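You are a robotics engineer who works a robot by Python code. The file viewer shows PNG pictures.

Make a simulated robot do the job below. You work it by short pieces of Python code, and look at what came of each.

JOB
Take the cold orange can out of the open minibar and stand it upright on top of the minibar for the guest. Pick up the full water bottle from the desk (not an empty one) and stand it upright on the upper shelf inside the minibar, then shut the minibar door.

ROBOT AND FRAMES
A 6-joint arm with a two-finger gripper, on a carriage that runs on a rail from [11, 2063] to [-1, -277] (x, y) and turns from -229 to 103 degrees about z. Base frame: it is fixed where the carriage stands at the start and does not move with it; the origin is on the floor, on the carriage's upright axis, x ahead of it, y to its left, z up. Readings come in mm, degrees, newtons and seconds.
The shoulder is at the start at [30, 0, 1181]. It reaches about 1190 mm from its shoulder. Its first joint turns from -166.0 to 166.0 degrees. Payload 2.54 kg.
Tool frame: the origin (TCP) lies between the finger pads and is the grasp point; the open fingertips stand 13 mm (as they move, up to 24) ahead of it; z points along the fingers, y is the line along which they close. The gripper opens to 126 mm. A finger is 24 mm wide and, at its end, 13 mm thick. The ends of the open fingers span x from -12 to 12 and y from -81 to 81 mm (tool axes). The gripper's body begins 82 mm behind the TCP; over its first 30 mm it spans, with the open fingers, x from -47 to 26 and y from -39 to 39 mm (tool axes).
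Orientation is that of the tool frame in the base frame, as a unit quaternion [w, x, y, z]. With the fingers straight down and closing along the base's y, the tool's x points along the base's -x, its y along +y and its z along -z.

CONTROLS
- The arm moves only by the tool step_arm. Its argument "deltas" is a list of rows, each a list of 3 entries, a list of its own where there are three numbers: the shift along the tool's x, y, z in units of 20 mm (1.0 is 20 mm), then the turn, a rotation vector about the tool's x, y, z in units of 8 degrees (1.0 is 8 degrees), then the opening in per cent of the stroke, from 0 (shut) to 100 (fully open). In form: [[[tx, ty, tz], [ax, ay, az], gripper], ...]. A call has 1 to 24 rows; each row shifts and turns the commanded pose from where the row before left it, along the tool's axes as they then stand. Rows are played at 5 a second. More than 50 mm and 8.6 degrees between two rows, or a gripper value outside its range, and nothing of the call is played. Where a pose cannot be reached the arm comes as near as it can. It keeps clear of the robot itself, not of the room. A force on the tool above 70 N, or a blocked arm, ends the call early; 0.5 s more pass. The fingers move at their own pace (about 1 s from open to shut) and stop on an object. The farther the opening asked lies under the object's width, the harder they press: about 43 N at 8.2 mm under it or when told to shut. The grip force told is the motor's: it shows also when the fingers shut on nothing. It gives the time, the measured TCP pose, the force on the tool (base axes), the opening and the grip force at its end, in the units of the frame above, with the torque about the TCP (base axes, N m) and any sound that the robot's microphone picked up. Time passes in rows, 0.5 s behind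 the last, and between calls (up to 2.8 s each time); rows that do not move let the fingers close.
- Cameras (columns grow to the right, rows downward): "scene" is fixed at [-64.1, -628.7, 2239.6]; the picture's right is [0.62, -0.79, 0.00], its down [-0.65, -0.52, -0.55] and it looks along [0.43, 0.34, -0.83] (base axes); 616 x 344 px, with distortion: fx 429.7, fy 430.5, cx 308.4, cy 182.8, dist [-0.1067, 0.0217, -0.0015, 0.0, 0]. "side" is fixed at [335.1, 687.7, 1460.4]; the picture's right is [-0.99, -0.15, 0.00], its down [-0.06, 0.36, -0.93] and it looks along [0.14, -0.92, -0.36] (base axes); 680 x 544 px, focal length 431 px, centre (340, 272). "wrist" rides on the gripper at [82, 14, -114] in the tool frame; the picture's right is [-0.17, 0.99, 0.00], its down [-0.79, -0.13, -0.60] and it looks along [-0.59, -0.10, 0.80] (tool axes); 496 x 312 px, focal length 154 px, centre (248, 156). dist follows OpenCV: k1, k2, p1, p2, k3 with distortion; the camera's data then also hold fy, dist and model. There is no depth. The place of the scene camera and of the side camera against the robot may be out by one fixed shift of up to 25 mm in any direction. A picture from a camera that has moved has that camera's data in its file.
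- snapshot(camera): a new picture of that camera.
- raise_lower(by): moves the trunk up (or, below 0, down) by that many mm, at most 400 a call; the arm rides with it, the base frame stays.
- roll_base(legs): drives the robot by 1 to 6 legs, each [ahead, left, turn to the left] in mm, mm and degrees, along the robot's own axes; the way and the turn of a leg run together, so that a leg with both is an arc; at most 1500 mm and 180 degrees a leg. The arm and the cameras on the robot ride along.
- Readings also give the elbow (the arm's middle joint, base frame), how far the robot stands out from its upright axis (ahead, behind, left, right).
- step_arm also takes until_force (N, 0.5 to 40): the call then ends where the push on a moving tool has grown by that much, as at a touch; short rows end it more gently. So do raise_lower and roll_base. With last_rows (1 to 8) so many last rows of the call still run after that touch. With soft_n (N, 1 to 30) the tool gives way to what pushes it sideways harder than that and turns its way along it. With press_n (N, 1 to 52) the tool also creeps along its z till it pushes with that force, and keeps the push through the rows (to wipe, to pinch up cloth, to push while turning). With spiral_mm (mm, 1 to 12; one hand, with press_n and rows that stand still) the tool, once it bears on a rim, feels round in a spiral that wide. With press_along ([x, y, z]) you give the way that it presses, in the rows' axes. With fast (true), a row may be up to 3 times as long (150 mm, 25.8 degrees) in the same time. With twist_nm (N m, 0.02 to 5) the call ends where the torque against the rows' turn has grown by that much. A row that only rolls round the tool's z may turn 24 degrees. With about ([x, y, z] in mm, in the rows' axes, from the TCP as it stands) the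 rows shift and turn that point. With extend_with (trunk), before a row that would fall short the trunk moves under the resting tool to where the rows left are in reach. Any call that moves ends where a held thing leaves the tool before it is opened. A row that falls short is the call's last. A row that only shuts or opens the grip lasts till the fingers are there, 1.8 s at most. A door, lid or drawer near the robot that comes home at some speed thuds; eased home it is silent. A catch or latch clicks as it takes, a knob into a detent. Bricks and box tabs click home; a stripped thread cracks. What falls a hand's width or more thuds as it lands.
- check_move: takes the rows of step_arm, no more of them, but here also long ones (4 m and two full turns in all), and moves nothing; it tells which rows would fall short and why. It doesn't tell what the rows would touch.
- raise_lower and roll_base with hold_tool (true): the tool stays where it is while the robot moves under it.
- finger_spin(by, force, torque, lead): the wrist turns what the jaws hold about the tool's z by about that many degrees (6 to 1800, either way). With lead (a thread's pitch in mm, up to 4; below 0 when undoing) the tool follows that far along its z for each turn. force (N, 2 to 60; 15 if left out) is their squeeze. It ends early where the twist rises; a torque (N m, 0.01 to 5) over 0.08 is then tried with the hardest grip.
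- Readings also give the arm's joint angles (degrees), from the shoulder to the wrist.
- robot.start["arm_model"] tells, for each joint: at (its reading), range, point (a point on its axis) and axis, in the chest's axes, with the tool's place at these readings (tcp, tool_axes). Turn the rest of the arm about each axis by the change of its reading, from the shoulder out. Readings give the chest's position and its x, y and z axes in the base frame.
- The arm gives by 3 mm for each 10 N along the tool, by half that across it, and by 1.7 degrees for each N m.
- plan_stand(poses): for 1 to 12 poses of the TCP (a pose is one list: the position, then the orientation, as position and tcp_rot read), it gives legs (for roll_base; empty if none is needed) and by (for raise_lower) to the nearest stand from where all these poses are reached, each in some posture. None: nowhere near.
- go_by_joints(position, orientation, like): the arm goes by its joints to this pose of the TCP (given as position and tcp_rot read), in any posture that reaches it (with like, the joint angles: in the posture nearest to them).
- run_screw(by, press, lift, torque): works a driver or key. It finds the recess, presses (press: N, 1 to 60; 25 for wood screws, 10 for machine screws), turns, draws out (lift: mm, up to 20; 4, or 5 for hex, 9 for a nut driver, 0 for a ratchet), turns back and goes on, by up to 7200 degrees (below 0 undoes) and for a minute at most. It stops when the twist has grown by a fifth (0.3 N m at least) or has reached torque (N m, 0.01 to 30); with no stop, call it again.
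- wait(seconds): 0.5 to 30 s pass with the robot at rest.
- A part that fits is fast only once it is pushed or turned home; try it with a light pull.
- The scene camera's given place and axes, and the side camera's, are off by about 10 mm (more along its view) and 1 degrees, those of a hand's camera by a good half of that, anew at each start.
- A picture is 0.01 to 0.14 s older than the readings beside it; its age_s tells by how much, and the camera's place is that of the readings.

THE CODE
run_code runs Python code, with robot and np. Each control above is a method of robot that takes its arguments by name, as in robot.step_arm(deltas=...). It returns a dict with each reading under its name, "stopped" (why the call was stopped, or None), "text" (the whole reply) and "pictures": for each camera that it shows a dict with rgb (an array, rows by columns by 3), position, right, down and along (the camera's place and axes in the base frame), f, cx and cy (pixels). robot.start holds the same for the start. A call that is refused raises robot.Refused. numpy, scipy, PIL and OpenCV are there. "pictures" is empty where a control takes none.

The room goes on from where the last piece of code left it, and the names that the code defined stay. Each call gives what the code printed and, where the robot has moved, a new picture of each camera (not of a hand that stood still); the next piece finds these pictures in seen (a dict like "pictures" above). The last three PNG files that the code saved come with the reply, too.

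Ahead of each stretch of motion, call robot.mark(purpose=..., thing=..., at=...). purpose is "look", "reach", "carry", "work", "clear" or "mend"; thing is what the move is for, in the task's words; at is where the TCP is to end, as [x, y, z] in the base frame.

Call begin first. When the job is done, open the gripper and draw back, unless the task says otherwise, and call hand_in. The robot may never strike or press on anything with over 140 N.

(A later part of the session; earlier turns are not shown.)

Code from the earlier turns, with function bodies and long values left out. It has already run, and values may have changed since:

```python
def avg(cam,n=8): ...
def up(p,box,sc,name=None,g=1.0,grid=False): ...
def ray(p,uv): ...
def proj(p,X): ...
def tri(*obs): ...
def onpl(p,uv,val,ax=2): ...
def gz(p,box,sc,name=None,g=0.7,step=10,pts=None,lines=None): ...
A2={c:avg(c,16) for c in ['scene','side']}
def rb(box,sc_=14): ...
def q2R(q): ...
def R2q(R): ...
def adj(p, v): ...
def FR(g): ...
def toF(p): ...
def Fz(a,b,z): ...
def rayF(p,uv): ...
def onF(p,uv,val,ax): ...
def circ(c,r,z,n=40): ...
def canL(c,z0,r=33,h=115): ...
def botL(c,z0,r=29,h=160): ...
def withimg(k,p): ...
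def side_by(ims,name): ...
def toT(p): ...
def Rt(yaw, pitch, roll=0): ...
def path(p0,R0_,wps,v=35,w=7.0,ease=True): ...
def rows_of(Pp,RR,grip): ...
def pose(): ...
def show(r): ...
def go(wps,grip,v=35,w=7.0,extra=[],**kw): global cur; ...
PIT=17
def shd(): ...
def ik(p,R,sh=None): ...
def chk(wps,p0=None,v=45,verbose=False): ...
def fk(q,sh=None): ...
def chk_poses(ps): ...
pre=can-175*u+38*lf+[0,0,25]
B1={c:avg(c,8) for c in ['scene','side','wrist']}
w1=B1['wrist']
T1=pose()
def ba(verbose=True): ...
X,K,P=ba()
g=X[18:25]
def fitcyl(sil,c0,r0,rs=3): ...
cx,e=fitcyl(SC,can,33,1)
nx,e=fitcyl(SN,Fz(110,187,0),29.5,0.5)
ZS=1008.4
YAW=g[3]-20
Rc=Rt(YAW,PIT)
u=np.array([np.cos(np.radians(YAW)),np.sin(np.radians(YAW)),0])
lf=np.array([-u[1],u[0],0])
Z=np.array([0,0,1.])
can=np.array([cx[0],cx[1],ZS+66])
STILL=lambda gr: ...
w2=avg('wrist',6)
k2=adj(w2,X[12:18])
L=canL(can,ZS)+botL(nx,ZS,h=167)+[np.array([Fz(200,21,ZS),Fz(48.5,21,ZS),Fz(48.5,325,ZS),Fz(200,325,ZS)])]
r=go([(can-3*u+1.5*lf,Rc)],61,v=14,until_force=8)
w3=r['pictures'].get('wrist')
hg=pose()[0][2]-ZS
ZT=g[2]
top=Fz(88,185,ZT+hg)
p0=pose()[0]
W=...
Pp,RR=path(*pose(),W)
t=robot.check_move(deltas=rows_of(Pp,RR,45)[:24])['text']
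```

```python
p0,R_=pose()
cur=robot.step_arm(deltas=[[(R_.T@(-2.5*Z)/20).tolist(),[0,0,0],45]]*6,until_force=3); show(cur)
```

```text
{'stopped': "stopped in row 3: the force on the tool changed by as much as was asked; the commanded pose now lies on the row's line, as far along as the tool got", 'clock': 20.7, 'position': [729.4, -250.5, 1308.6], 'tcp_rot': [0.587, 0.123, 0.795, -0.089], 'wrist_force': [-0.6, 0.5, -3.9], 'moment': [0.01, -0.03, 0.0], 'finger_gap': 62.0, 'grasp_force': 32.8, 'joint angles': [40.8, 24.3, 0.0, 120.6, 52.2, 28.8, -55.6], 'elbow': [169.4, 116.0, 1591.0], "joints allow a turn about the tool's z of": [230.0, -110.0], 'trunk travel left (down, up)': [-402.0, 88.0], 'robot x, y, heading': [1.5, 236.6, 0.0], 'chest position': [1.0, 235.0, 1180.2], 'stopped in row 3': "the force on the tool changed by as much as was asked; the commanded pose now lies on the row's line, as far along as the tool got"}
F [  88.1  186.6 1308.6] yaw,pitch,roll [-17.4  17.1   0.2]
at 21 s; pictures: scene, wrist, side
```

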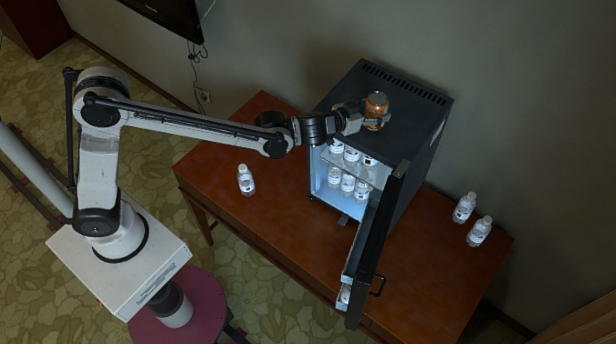

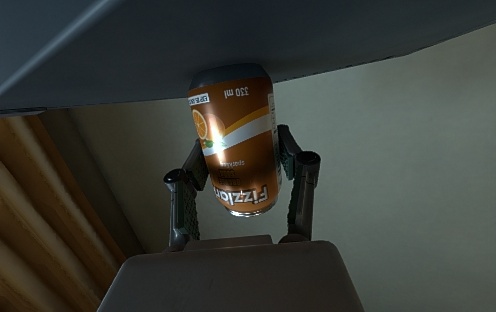

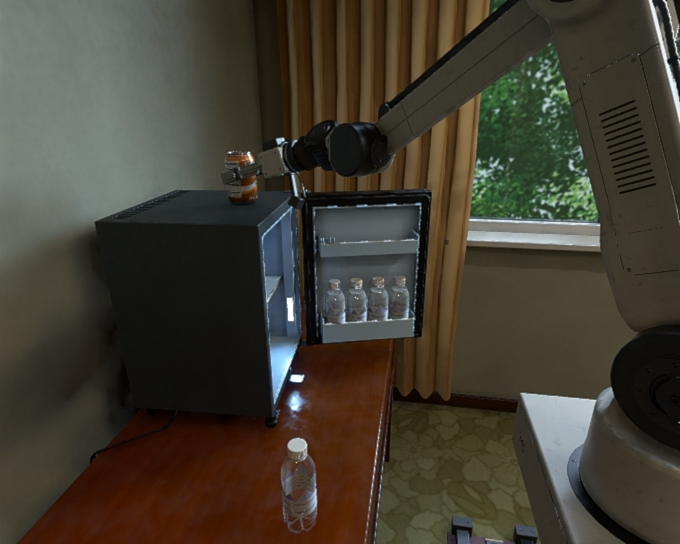

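```python
p0,R_=pose()
cur=robot.step_arm(deltas=[[(R_.T@(-2*Z)/20).tolist(),[0,0,0],45],STILL(45),STILL(45)]); show(cur)
```

```text
{'stopped': None, 'clock': 21.3, 'position': [729.0, -250.1, 1308.4], 'tcp_rot': [0.589, 0.122, 0.794, -0.091], 'wrist_force': [-0.3, -0.6, 6.4], 'mean force': [-0.33, 0.87, 4.59], 'moment': [-0.17, -0.13, 0.02], 'finger_gap': 61.8, 'grasp_force': 32.8, 'joint angles': [40.8, 24.4, 0.0, 120.9, 52.8, 28.5, -56.3], 'elbow': [169.2, 114.6, 1590.4], "joints allow a turn about the tool's z of": [230.0, -110.0], 'trunk travel left (down, up)': [-402.0, 88.0], 'robot x, y, heading': [1.5, 236.6, 0.0], 'chest position': [0.5, 235.3, 1180.4]}
F [  87.7  186.2 1308.4] yaw,pitch,roll [-17.5  16.9  -0. ]
at 21 s; pictures: scene, wrist, side
```

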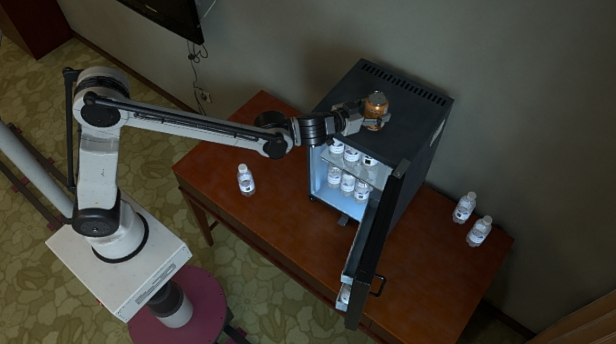

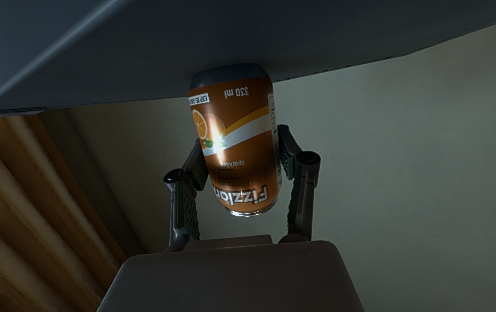

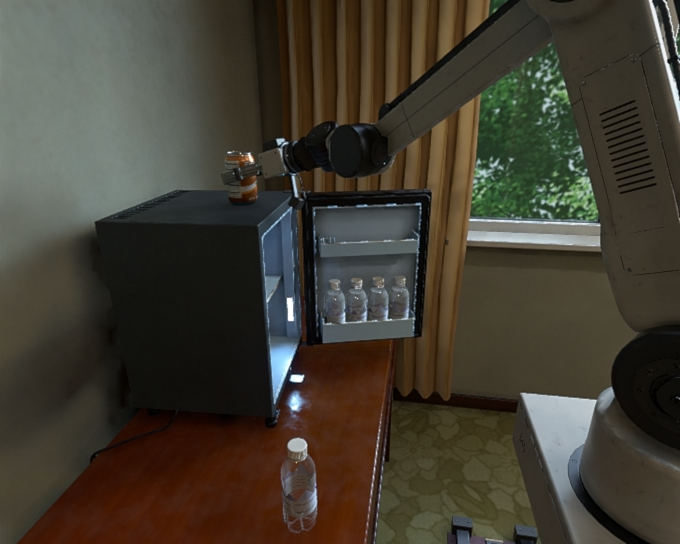

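```python
f=A2['scene']['fl']
def px(u_,v_,r=0): return f[int(v_)-r:int(v_)+r+1,int(u_)-r:int(u_)+r+1].reshape(-1,3).mean(0)
np.set_printoptions(precision=2)
for nm,eyes,lab,desk in [('left',[(245,182),(246,181),(247,182),(247,194)],(244,188),(258,185)),('R1',[(463,209),(464,209),(459,221),(461,222)],(465,216),(448,215)),('R2',[(477,232),(478,233),(473,244),(474,244)],(476,240),(463,243))]:
    for e in eyes:
        out=[]
        for gm in (1,2.2):
            M=np.c_[(px(*desk,1)/255)**gm,(px(*lab)/255)**gm]; out.append(np.linalg.lstsq(M,(px(*e)/255)**gm,rcond=None)[0])
        print(nm,e,px(*e),px(*lab),px(*desk,1),out)
np.set_printoptions(precision=1)
bot=np.array([512.2,147.9,760+88])
for dz in (-300,-350,-400):
    sh=shd()+[0,0,dz]; print(dz)
    for nm,p,R in [('bot',bot,Rt(y_,PIT)) for y_ in (0,20,45,60)]+[('botpre45',bot+[-65,-65,20],Rt(45,PIT)),('botup45',bot+[0,-20,100],Rt(45,PIT)),('mid',[530,-60,1060],Rt(20,PIT)),('mid',[540,-150,1090],Rt(5,PIT)),('pre',pre,Rc),('can',can+[0,0,25],Rc),('door',[345,-535,1205],Rt(-70,80))]:
        print('  ',nm,np.array(p),ik(p,R,sh))
print(robot.plan_stand(poses=[list(pre)+R2q(Rc),list(can)+R2q(Rc),list(bot)+R2q(Rt(45,PIT)),list(bot+[-65,-65,20])+R2q(Rt(45,PIT)),[530,-60,1060]+R2q(Rt(20,PIT))])['text'])
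ksd=adj(B1['side'],X[6:12])
for uv in [(367.5,302.7),(358.5,298),(373,295)]:
    o,d=ray(ksd,uv); n=T1[1][:,1]
    for yy in (14,26):
        t=(yy-(o-T1[0])@n)/(d@n); print(uv,yy,T1[1].T@(o+t*d-T1[0]),(o+t*d-T1[0])[2])
```

```text
left (245, 182) [128.   133.94 143.62] [200.25 229.12 252.56] [58.27 25.44  6.6 ] [array([0.27, 0.56]), array([1.26, 0.29])]
left (246, 181) [ 91.94  96.94 106.19] [200.25 229.12 252.56] [58.27 25.44  6.6 ] [array([0.15, 0.41]), array([0.49, 0.15])]
left (247, 182) [110.06 116.38 126.62] [200.25 229.12 252.56] [58.27 25.44  6.6 ] [array([0.19, 0.49]), array([0.74, 0.22])]
left (247, 194) [66.   54.62 54.88] [200.25 229.12 252.56] [58.27 25.44  6.6 ] [array([0.43, 0.2 ]), array([0.79, 0.04])]
R1 (463, 209) [105.88 120.31 131.31] [147.81 176.19 205.06] [34.45 15.72  7.9 ] [array([0.38, 0.63]), array([2.44, 0.39])]
R1 (464, 209) [107.   121.62 132.5 ] [147.81 176.19 205.06] [34.45 15.72  7.9 ] [array([0.39, 0.64]), array([2.53, 0.4 ])]
R1 (459, 221) [78.62 82.56 88.5 ] [147.81 176.19 205.06] [34.45 15.72  7.9 ] [array([0.51, 0.42]), array([2.22, 0.16])]
R1 (461, 222) [86.38 89.62 95.56] [147.81 176.19 205.06] [34.45 15.72  7.9 ] [array([0.6 , 0.45]), array([2.91, 0.19])]
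R2 (477, 232) [105.19 117.12 126.25] [159.88 187.25 217.56] [39.51 15.85  6.31] [array([0.34, 0.58]), array([1.89, 0.32])]
R2 (478, 233) [101.12 114.06 124.19] [159.88 187.25 217.56] [39.51 15.85  6.31] [array([0.27, 0.57]), array([1.44, 0.3 ])]
R2 (473, 244) [75.12 78.12 83.88] [159.88 187.25 217.56] [39.51 15.85  6.31] [array([0.38, 0.38]), array([1.39, 0.13])]
R2 (474, 244) [86.38 90.56 96.75] [159.88 187.25 217.56] [39.51 15.85  6.31] [array([0.43, 0.44]), array([1.85, 0.18])]
-300
   bot [512.2 147.9 848. ] [ 18.8  10.5 167.5  46.5  25.2 -49.4 174.6]
   bot [512.2 147.9 848. ] [ 31.4  13.7 164.5  68.6  53.3 -76.8 219.1]
   bot [512.2 147.9 848. ] [ 37.4  20.  158.3  72.9  82.8 -87.8 308.1]
   bot [512.2 147.9 848. ] [ 37.5  24.3 154.   72.9  97.1 -92.2 366.6]
   botpre45 [447.2  82.9 868. ] [ 50.5  16.4 154.4  72.9  95.2 -91.6 309.4]
   botup45 [512.2 127.9 948. ] [ 39.6   5.6 138.3  72.9  84.9 -88.4 346.4]
   mid [ 530  -60 1060] [ 52.3   1.1 118.7  72.2  73.1 -84.7 446.1]
   mid [ 540 -150 1090] [ 54.9   2.3 114.   70.5  61.3 -80.4 483.4]
   pre [ 577.1 -245.5 1105. ] [ 51.3   5.9 111.5  61.4  37.6 -66.6 520.7]
   can [ 736.8 -336.4 1099.4] [ 45.8  27.4 105.3  57.4  32.9 -61.7 669.3]
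   door [ 345 -535 1205] [ 67.7  51.1  51.1  -0.4  80.    2.4 887.5]
-350
   bot [512.2 147.9 848. ] [ 18.8  -4.2 150.5  46.5  25.2 -49.4 191.4]
   bot [512.2 147.9 848. ] [ 31.4   1.8 150.8  68.6  53.3 -76.8 232.7]
   bot [512.2 147.9 848. ] [ 37.4  11.5 148.4  72.9  82.8 -87.8 317.9]
   bot [512.2 147.9 848. ] [ 37.5  17.1 145.6  72.9  97.1 -92.2 374.9]
   botpre45 [447.2  82.9 868. ] [ 50.5   8.2 144.5  72.9  95.2 -91.6 322.3]
   botup45 [512.2 127.9 948. ] [ 39.6  -0.3 129.1  72.9  84.9 -88.4 369. ]
   mid [ 530  -60 1060] [ 52.3  -1.9 111.1  72.2  73.1 -84.7 475.8]
   mid [ 540 -150 1090] [ 54.9  -0.1 106.7  70.5  61.3 -80.4 513.8]
   pre [ 577.1 -245.5 1105. ] [ 51.3   3.9 104.4  61.4  37.6 -66.6 550.5]
   can [ 736.8 -336.4 1099.4] [ 45.8  26.   98.9  57.4  32.9 -61.7 692.2]
   door [ 345 -535 1205] [ 67.7  48.7  48.7  -0.4  80.    2.4 919.7]
-400
   bot [512.2 147.9 848. ] [ 18.8 -15.4 135.5  46.5  25.2 -49.4 218.6]
   bot [512.2 147.9 848. ] [ 31.4  -7.8 137.9  68.6  53.3 -76.8 255.5]
   bot [512.2 147.9 848. ] [ 37.4   4.2 138.5  72.9  82.8 -87.8 335. ]
   bot [512.2 147.9 848. ] [ 37.5  10.8 137.1  72.9  97.1 -92.2 389.5]
   botpre45 [447.2  82.9 868. ] [ 50.5   1.4 134.7  72.9  95.2 -91.6 342.1]
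   botup45 [512.2 127.9 948. ] [ 39.6  -4.8 120.4  72.9  84.9 -88.4 396.6]
   mid [ 530  -60 1060] [ 52.3  -3.9 103.7  72.2  73.1 -84.7 508.7]
   mid [ 540 -150 1090] [ 54.9  -1.6  99.5  70.5  61.3 -80.4 547.1]
   pre [ 577.1 -245.5 1105. ] [ 51.3   2.6  97.4  61.4  37.6 -66.6 583. ]
   can [ 736.8 -336.4 1099.4] [ 45.8  25.4  92.2  57.4  32.9 -61.7 718. ]
   door [ 345 -535 1205] [ 67.7  46.5  46.5  -0.4  80.    2.4 953.4]
legs: []
by: -300.0
(367.5, 302.7) 14 [ 106.3   14.  -130.1] -64.07870629277272
(367.5, 302.7) 26 [ 101.9   26.  -136.6] -58.00166056747298
(358.5, 298) 14 [  93.   14. -111.] -56.878155852017244
(358.5, 298) 26 [  88.8   26.  -117.8] -50.907502291698165
(373, 295) 14 [  89.6   14.  -148.5] -42.793614402412004
(373, 295) 26 [  85.5   26.  -154.7] -37.031067829178255
at 21 s; pictures: scene, wrist, side
```

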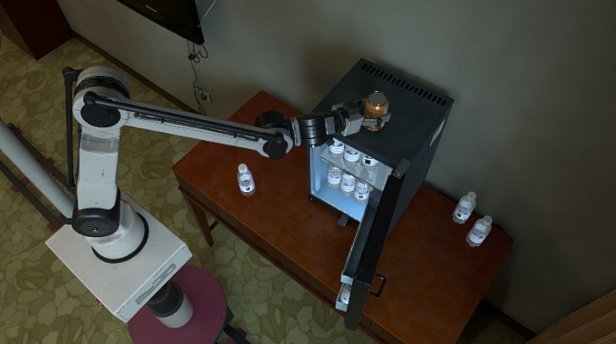

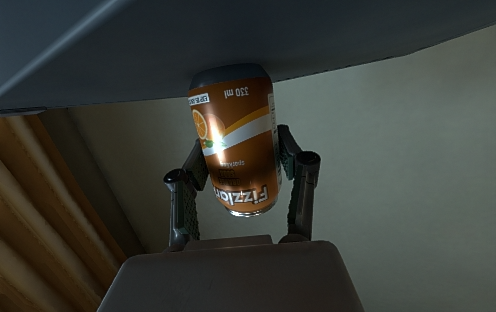

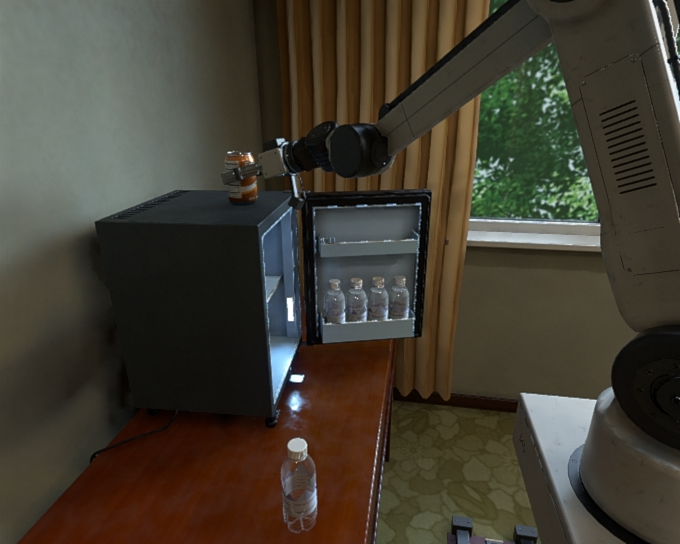

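```python
YB=52; Rb=Rt(YB,PIT); ub=np.array([np.cos(np.radians(YB)),np.sin(np.radians(YB)),0]); lb=np.array([-ub[1],ub[0],0])
p0=pose()[0]; bpre=bot-105*ub+22*Z; DZ=280
W1=[(p0-75*u+6*Z,Rc,22)]
W2=[(np.array([565,-160,1285]),Rt(3,PIT),40),(bpre+DZ*Z,Rb,42)]
Pp,RR=path(*pose(),W1+W2)
for p,R in zip(Pp,RR): print(toF(p),toF(p+R@[0,66,20]),toF(p+R@[0,-66,20]),ik(p,R))
rows=rows_of(Pp,RR,75)
t=robot.check_move(deltas=rows)['text']; print(t)
print(ik(bot,Rb,shd()-DZ*Z),ik(bpre,Rb,shd()-DZ*Z))
if 'every row' in t:
    robot.mark(purpose='clear',thing='orange can',at=[float(v) for v in Pp[5]])
    cur=robot.step_arm(deltas=[STILL(75)]+rows[:5]); show(cur)
    if not cur['stopped']:
        robot.mark(purpose='reach',thing='full water bottle',at=[float(v) for v in bot])
        cur=robot.step_arm(deltas=rows[5:]); show(cur)
    if not cur['stopped']:
        cur=robot.raise_lower(by=-DZ); show(cur)
```

```text
[  87.7  186.2 1308.4] [ 128.5  130.9 1302.5] [  82.8  254.8 1302.7] [ 40.8  24.3 120.8  52.5  28.5 -56.1 573.3]
[  80.   185.2 1310.6] [ 120.8  129.9 1304.7] [  75.1  253.8 1304.8] [ 41.2  23.4 120.8  53.   28.8 -56.6 568.2]
[  62.1  180.1 1313.2] [ 102.9  124.8 1307.4] [  57.3  248.7 1307.4] [ 42.1  21.4 121.3  53.8  29.6 -57.5 554.1]
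[  41.7  171.8 1314.2] [  82.4  116.4 1308.4] [  36.9  240.3 1308.4] [ 42.9  19.1 122.2  54.7  30.3 -58.6 535.8]
[  19.1  161.4 1314.4] [  59.7  105.9 1308.6] [  14.5  230.  1308.6] [ 43.8  16.5 123.1  55.7  31.2 -59.7 514.8]
[  -8.5  145.2 1310.5] [  29.    87.6 1304.6] [  -9.3  213.9 1304.6] [ 45.9  14.1 124.6  59.8  35.6 -64.7 490.7]
[ -40.3  120.4 1299.9] [ -10.8   58.3 1294.1] [ -32.   188.6 1294.1] [ 49.4  12.6 126.9  65.8  45.5 -72.5 467.1]
[ -68.    93.  1287.1] [ -47.7   27.3 1281.3] [ -49.9  159.3 1281.3] [ 52.4  12.1 129.3  69.3  56.  -78.1 449.1]
[ -88.5   66.4 1274.5] [ -76.    -1.2 1268.6] [ -62.9  130.1 1268.6] [ 54.2  12.1 131.6  71.   63.9 -81.4 433.9]
[-107.9   38.4 1260.1] [-103.3  -30.1 1254.3] [ -75.1   98.8 1254.3] [ 55.6  12.4 134.2  72.   71.5 -84.1 419.3]
[-125.9    9.1 1244. ] [-129.3  -59.6 1238.1] [ -86.3   65.2 1238.1] [ 56.4  13.2 137.2  72.7  78.7 -86.5 405.1]
[-142.1  -21.8 1226.1] [-153.5  -89.6 1220.2] [ -96.3   29.4 1220.2] [ 56.6  14.4 140.5  72.9  85.3 -88.6 391.1]
[-156.1  -54.3 1206.5] [-175.3 -120.2 1200.6] [-104.6   -8.7 1200.6] [ 56.2  16.  144.2  73.   91.2 -90.4 377.5]
[-167.4  -88.2 1185.2] [-194.2 -151.5 1179.3] [-110.9  -49.1 1179.3] [ 54.9  18.2 148.2  72.9  96.5 -92.  364.4]
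[-175.5 -123.8 1162.1] [-209.6 -183.5 1156.3] [-114.8  -91.6 1156.3] [ 52.8  20.9 152.7  72.7 100.9 -93.4 352.6]
[-178.3 -142.2 1150. ] [-215.8 -199.8 1144.2] [-115.8 -113.6 1144.2] [ 51.3  22.5 155.1  72.6 102.7 -94.  347.5]
every row is in reach
[ 37.7  25.3 159.9  73.   89.7 -89.9 333.8] [ 51.3  22.5 155.1  72.6 102.7 -94.  347.5]
{'stopped': None, 'clock': 24.4, 'position': [631.4, -213.9, 1309.8], 'tcp_rot': [0.59, 0.101, 0.798, -0.072], 'wrist_force': [0.3, 0.0, 0.2], 'moment': [0.01, -0.03, -0.01], 'finger_gap': 92.9, 'grasp_force': 0.1, 'joint angles': [45.9, 14.2, 0.0, 124.7, 59.8, 35.7, -64.5], 'elbow': [108.2, 157.7, 1615.4], "joints allow a turn about the tool's z of": [230.0, -100.0], 'trunk travel left (down, up)': [-401.0, 89.0], 'robot x, y, heading': [1.5, 236.6, 0.0], 'chest position': [0.8, 235.0, 1180.3]}
F [  -8.   145.4 1309.8] yaw,pitch,roll [-14.2  17.1   0.3]
{'stopped': None, 'clock': 27.0, 'position': [444.5, 66.0, 1150.3], 'tcp_rot': [0.532, -0.352, 0.724, 0.262], 'wrist_force': [0.0, 0.2, 0.2], 'moment': [0.01, 0.01, 0.01], 'finger_gap': 92.9, 'grasp_force': 0.1, 'joint angles': [51.5, 22.4, 0.0, 155.2, 72.3, 103.1, -93.8], 'elbow': [138.4, 103.4, 1595.1], "joints allow a turn about the tool's z of": [260.0, -70.0], 'trunk travel left (down, up)': [-401.0, 89.0], 'robot x, y, heading': [1.5, 236.6, 0.0], 'chest position': [0.7, 235.1, 1180.3]}
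F [-181.3 -143.2 1150.3] yaw,pitch,roll [52.1 17.2  0.3]
{'stopped': None, 'clock': 30.6, 'position': [446.2, 66.1, 871.4], 'tcp_rot': [0.531, -0.353, 0.724, 0.263], 'wrist_force': [0.0, 0.1, -0.9], 'moment': [0.0, 0.01, -0.01], 'finger_gap': 92.9, 'grasp_force': 0.0, 'joint angles': [51.4, 22.3, 0.0, 155.0, 72.3, 103.1, -93.8], 'elbow': [133.0, 103.8, 1315.4], 'trunk travel left (down, up)': [-121.0, 369.0], 'robot x, y, heading': [1.5, 236.6, 0.0], 'chest position': [0.8, 235.6, 901.3]}
F [-179.6 -143.2  871.4] yaw,pitch,roll [52.3 17.3  0.4]
at 31 s; pictures: scene, wrist, side
```

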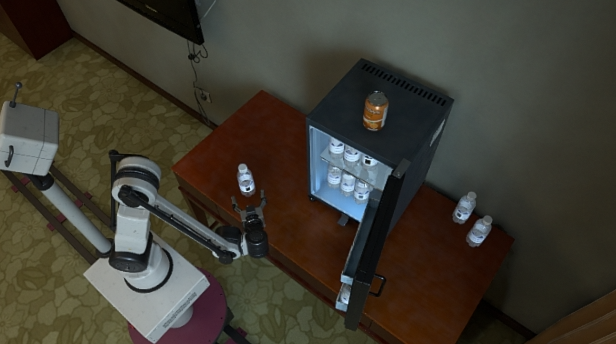

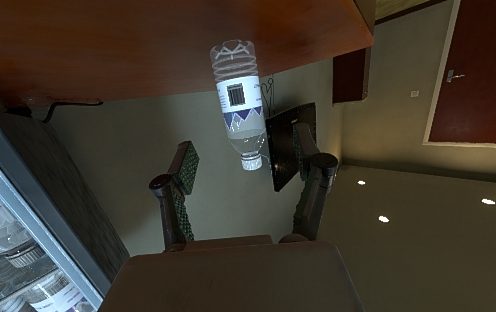

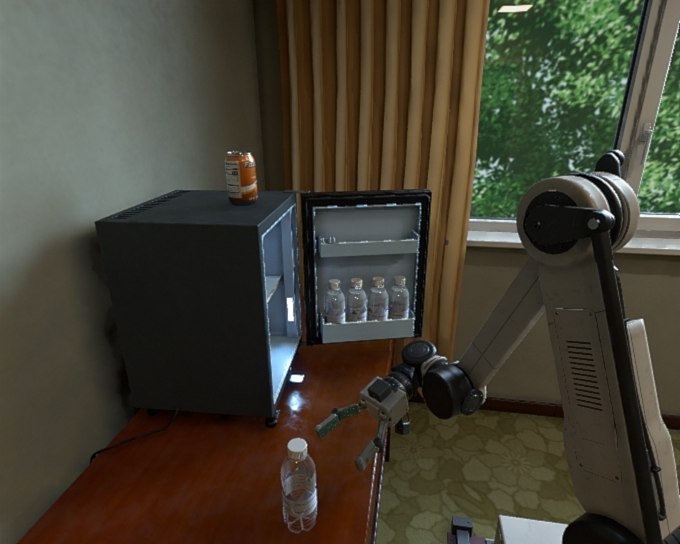

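```python
w4=avg('wrist',8); T4=pose(); k4=adj(w4,X[12:18])
ZD=760
i1=gz(k4,(195,30,285,180),8,None,0.65); i2=gz(k4,(195,30,285,180),8,None,0.65,lines=botL(bot,ZD,h=167.5))
side_by([i1,i2],'a.png')
```

```text
at 31 s; pictures: a.png
```

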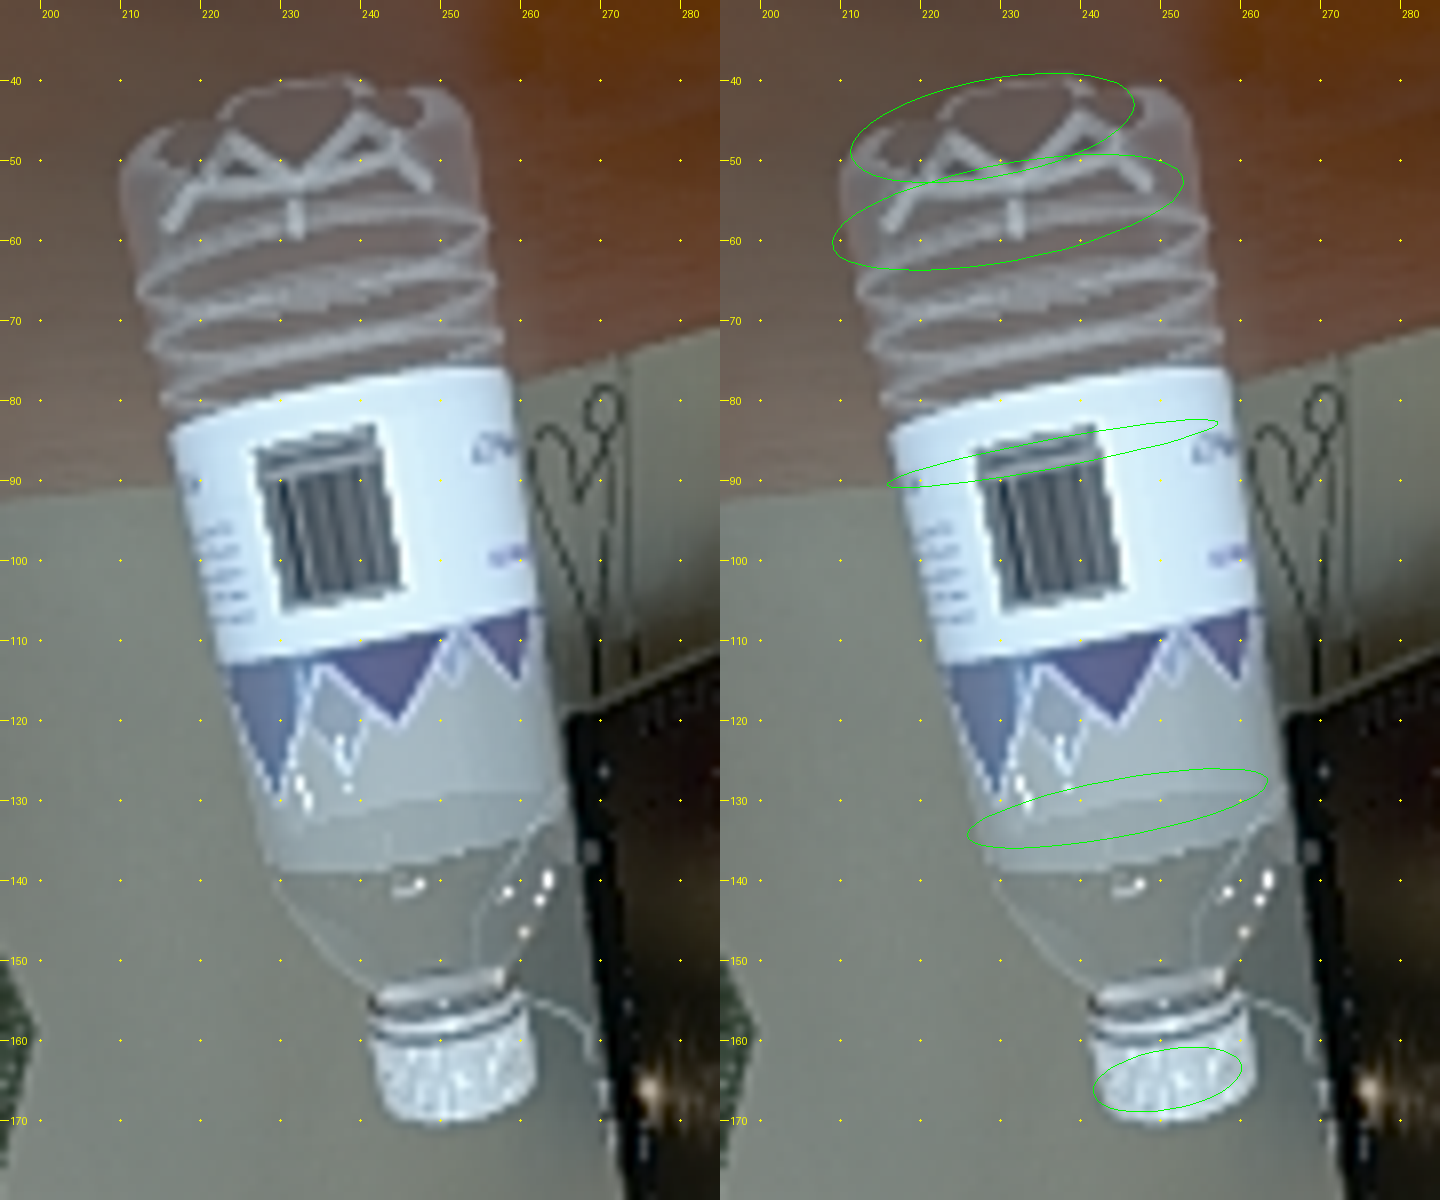

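```python
w4=avg('wrist',24)
i1=up(w4,(222,120,272,175),16,None,0.7).rotate(180); i2=up(w2,(350,160,450,240),9,None,0.8).rotate(180)
side_by([i1,i2],'a.png')
i3=up(w1,(0,0,90,75),9,None,0.6).rotate(180); i4=up(w4,(0,190,100,312),7,None,0.8).rotate(180)
side_by([i3,i4],'b.png')
side_by([up(A2['scene'],(230,158,262,202),20,None,0.6),up(A2['scene'],(446,186,500,252),15,None,0.5)],'c.png')
```

```text
at 31 s; pictures: a.png, b.png, c.png
```

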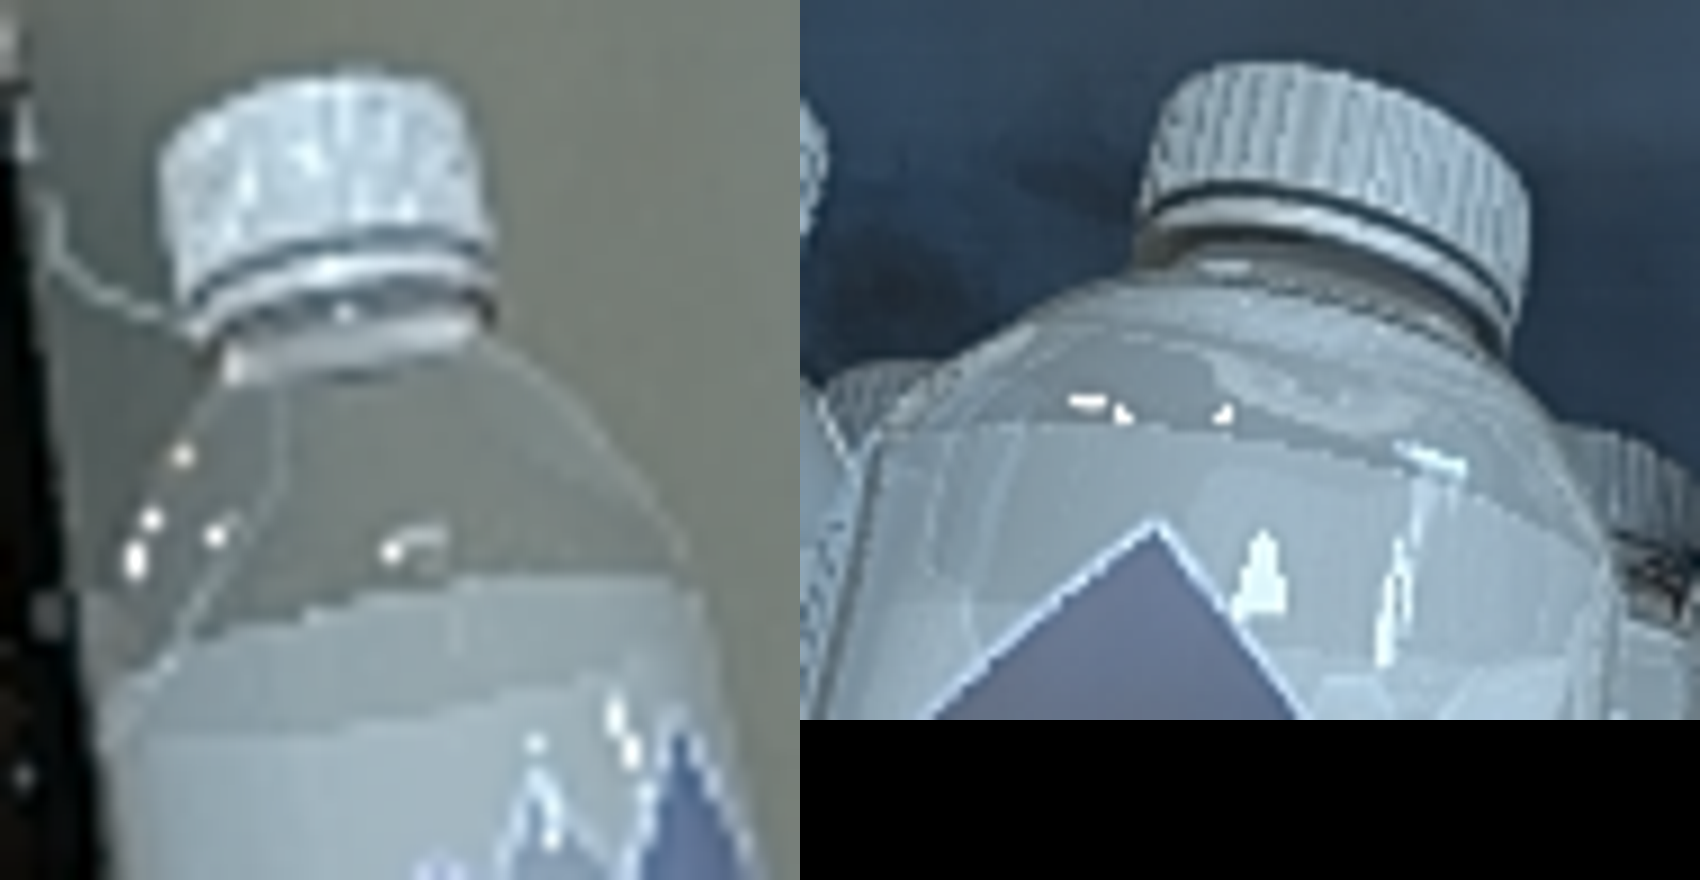

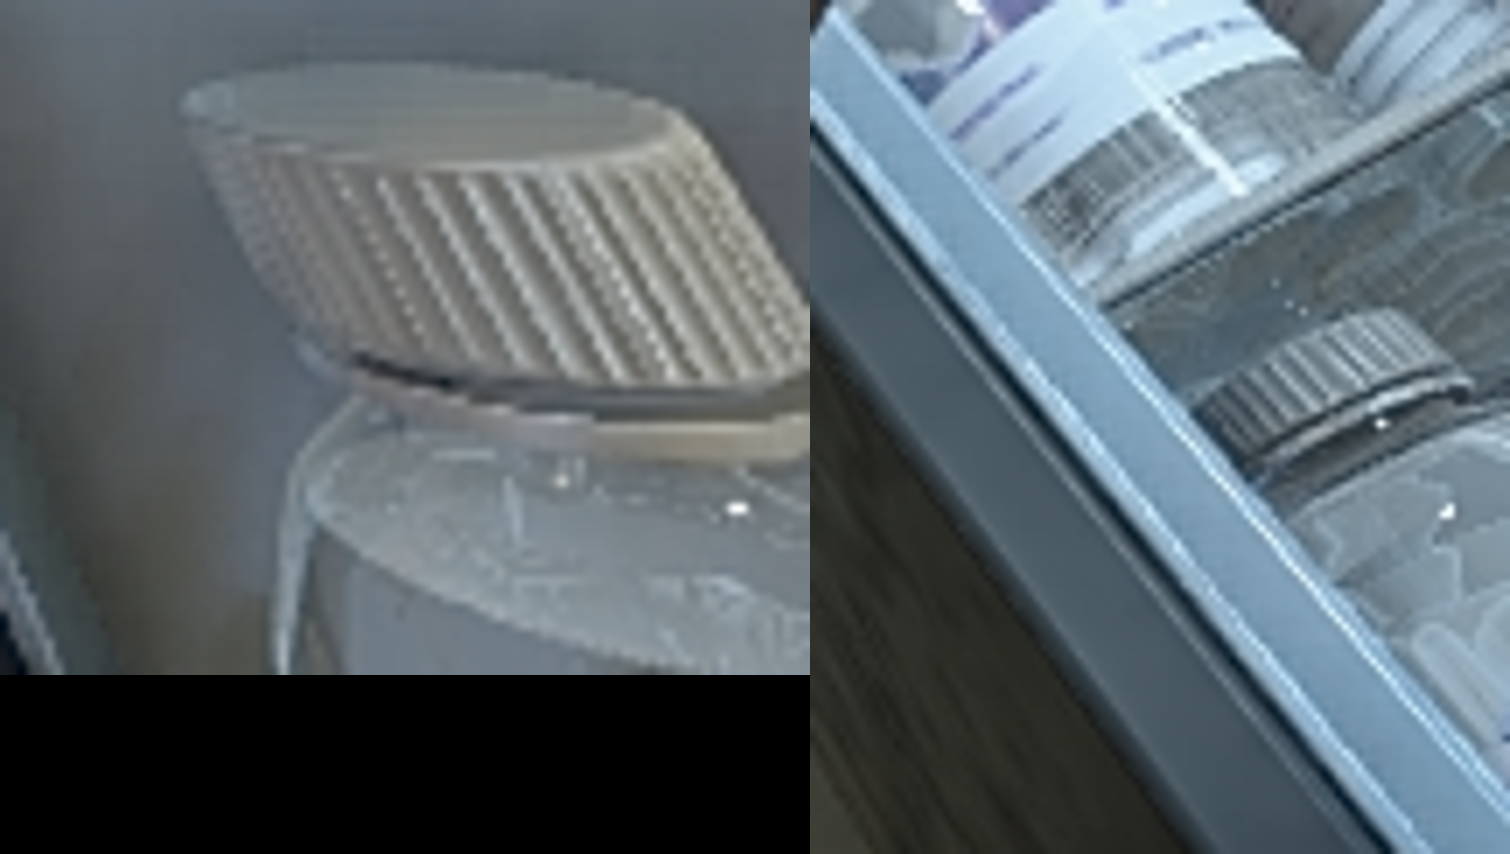

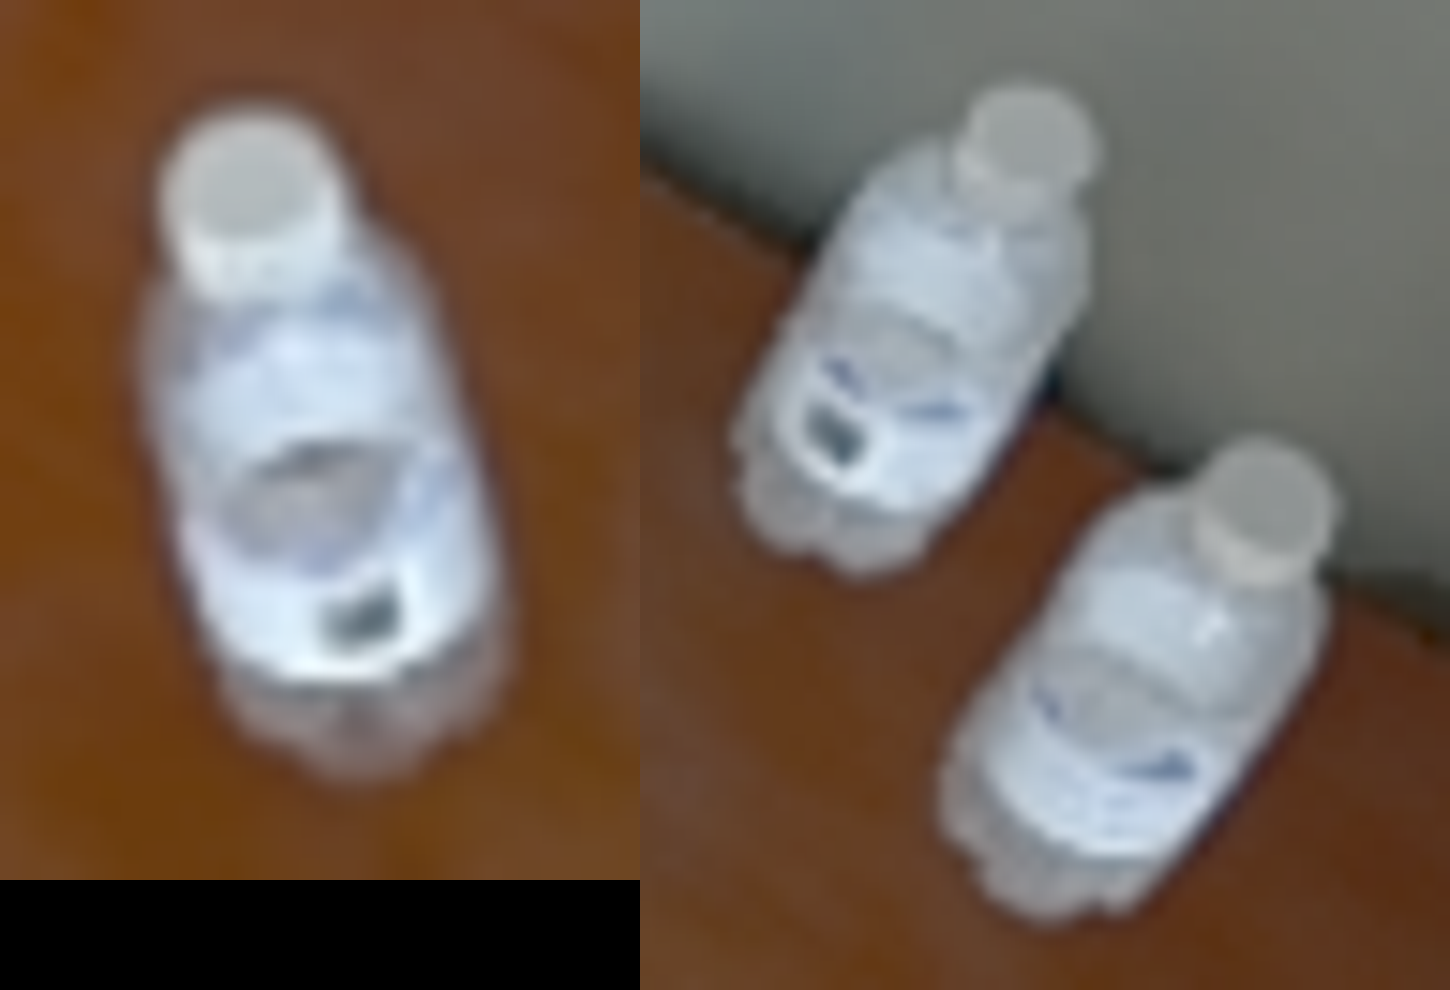

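```python
SB=[(k4,(216.2,85)),(k4,(222.3,112)),(k4,(258.5,77)),(k4,(262.5,106)),(K['sd'],(281,472)),(K['sd'],(316.2,472)),(K['sd'],(282.6,500)),(K['sd'],(317.4,497)),(K['sc'],(238,181)),(K['sc'],(254,183))]
bx,e=fitcyl(SB,bot,29.5,2); print(bx,e)
ZD=762; bc=(bx[:2]+bot[:2])/2
bot=np.array([bc[0],bc[1],ZD+84]); print(bot)
r=go([(bot-50*ub+4*Z,Rb,22),(bot-4*ub,Rb,15)],75)
if not r['stopped']:
    cur=robot.step_arm(deltas=[STILL(39)]); show(cur); Tg=pose()
```

```text
[511.5 150.5  29.6] [-0.4 -0.4  0.   0.1 -0.2  0.1  0.6  0.6 -1.4  1.2  0.1]
[511.8 149.2 846. ]
7 rows
{'stopped': None, 'clock': 32.5, 'position': [508.1, 145.0, 846.3], 'tcp_rot': [0.535, -0.352, 0.722, 0.264], 'wrist_force': [0.4, 0.5, -0.3], 'moment': [-0.01, 0.01, -0.03], 'finger_gap': 92.9, 'grasp_force': 0.1, 'joint angles': [38.4, 26.0, 0.0, 160.7, 73.2, 90.8, -90.0], 'elbow': [183.0, 114.3, 1303.6], "joints allow a turn about the tool's z of": [260.0, -80.0], 'trunk travel left (down, up)': [-121.0, 369.0], 'robot x, y, heading': [1.5, 236.6, 0.0], 'chest position': [0.8, 235.6, 901.4]}
F [-113.9 -219.   846.3] yaw,pitch,roll [52.3 16.8  0.3]
{'stopped': None, 'clock': 33.5, 'position': [508.1, 145.0, 846.5], 'tcp_rot': [0.534, -0.353, 0.721, 0.265], 'wrist_force': [0.2, -1.1, 0.2], 'mean force': [-0.04, -0.07, 0.06], 'moment': [0.01, -0.03, -0.01], 'finger_gap': 52.9, 'grasp_force': 25.3, 'joint angles': [38.4, 26.0, 0.0, 160.7, 73.2, 90.7, -90.0], 'elbow': [183.0, 114.3, 1303.6], "joints allow a turn about the tool's z of": [260.0, -80.0], 'trunk travel left (down, up)': [-121.0, 369.0], 'robot x, y, heading': [1.5, 236.6, 0.0], 'chest position': [0.8, 235.6, 901.4]}
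F [-113.9 -219.   846.5] yaw,pitch,roll [52.5 16.8  0.3]
at 34 s; pictures: scene, wrist, side
```

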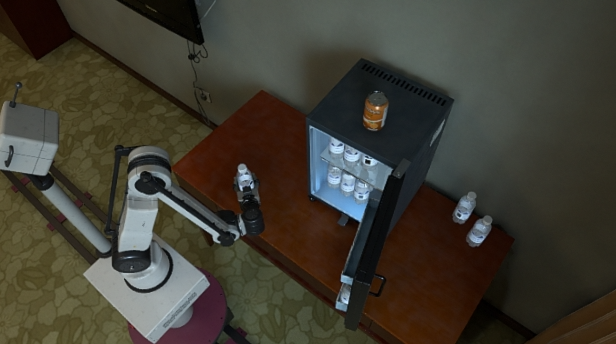

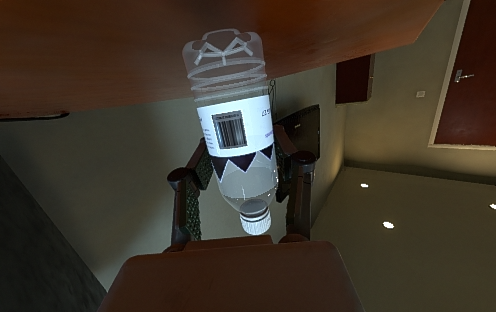

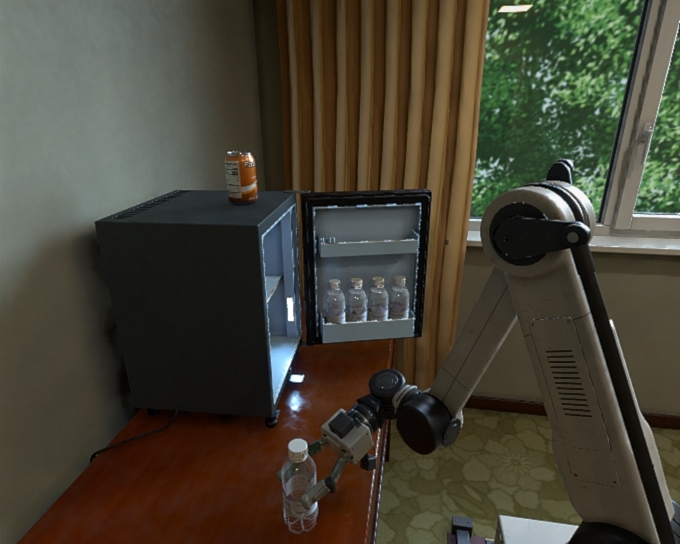

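```python
w5=seen['wrist']
place=Fz(88,262,ZS+84)
robot.mark(purpose='carry',thing='full water bottle',at=[float(v) for v in place])
p0,R_=pose()
go([(p0+30*Z,R_,15)],39,extra=[STILL(39)]*3)
w6=avg('wrist',6); T6=pose()
side_by([gz(adj(w5,X[12:18]),(160,15,330,250),4,None,0.7,lines=botL(bot,ZD,h=167)),gz(w6,(160,15,330,250),4,None,0.7)],'a.png')
```

```text
6 rows
{'stopped': None, 'clock': 34.8, 'position': [506.7, 144.6, 875.9], 'tcp_rot': [0.534, -0.353, 0.721, 0.265], 'wrist_force': [-0.1, 0.2, 0.7], 'mean force': [0.2, -0.39, -0.07], 'moment': [-0.02, -0.02, 0.02], 'finger_gap': 52.9, 'grasp_force': 25.6, 'joint angles': [38.4, 20.9, 0.0, 155.3, 73.2, 90.7, -90.0], 'elbow': [156.2, 137.9, 1315.9], "joints allow a turn about the tool's z of": [260.0, -80.0], 'trunk travel left (down, up)': [-121.0, 369.0], 'robot x, y, heading': [1.5, 236.6, 0.0], 'chest position': [0.8, 235.6, 901.4]}
F [-115.4 -218.7  875.9] yaw,pitch,roll [52.5 16.8  0.3]
at 35 s; pictures: scene, wrist, side, a.png
```

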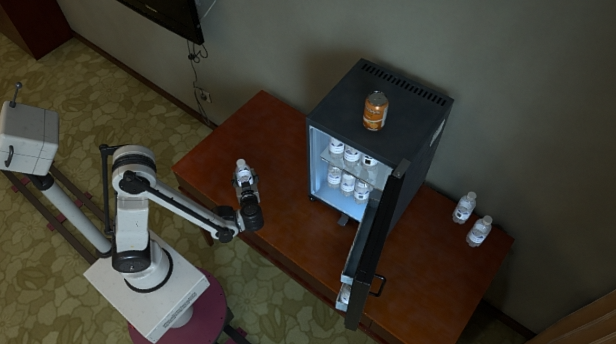

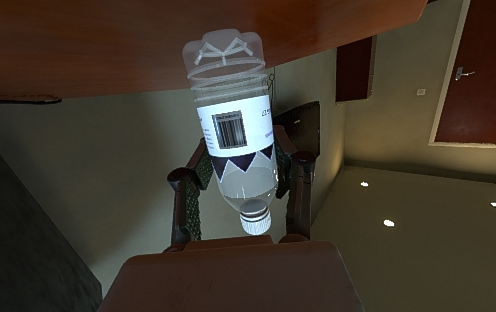

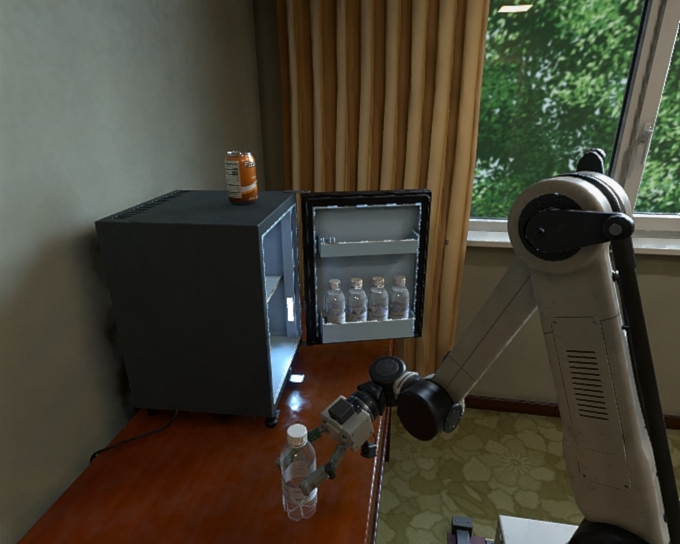

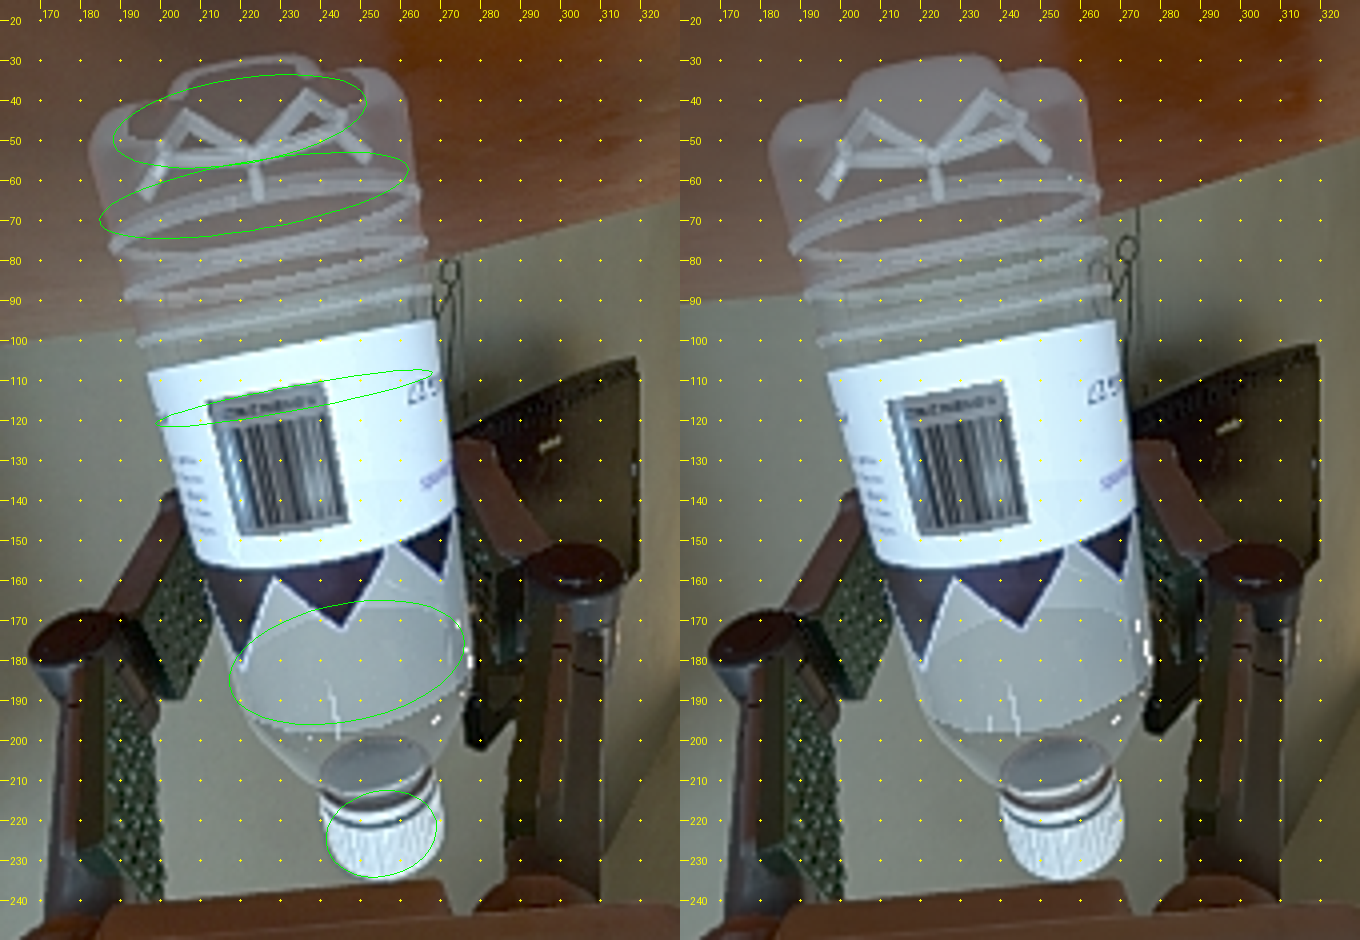

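```python
robot.mark(purpose='mend',thing='empty water bottle',at=[float(v) for v in Tg[0]])
p0,R_=pose()
dn=lambda d,gr:[(R_.T@(-d*Z)/20).tolist(),[0,0,0],gr]
cur=robot.step_arm(deltas=[dn(10,39),dn(12,39),dn(6,39),dn(2.3,39),STILL(39),STILL(39)]); show(cur)
w7=robot.snapshot(camera='wrist')['pictures']['wrist']
gz(w7,(160,15,330,120),6,'a.png',0.7)
```

```text
{'stopped': None, 'clock': 36.1, 'position': [506.5, 145.2, 845.7], 'tcp_rot': [0.535, -0.352, 0.72, 0.266], 'wrist_force': [0.3, 0.7, 6.8], 'mean force': [0.17, 0.46, 5.08], 'moment': [0.07, 0.03, 0.01], 'finger_gap': 52.9, 'grasp_force': 25.4, 'joint angles': [38.4, 26.1, 0.0, 160.8, 73.4, 90.8, -89.9], 'elbow': [183.2, 113.5, 1304.7], "joints allow a turn about the tool's z of": [260.0, -80.0], 'trunk travel left (down, up)': [-121.0, 369.0], 'robot x, y, heading': [1.5, 236.6, 0.0], 'chest position': [0.7, 235.7, 901.5]}
F [-115.5 -219.3  845.7] yaw,pitch,roll [52.5 16.6  0.4]
at 36 s; pictures: scene, wrist, side, a.png
```

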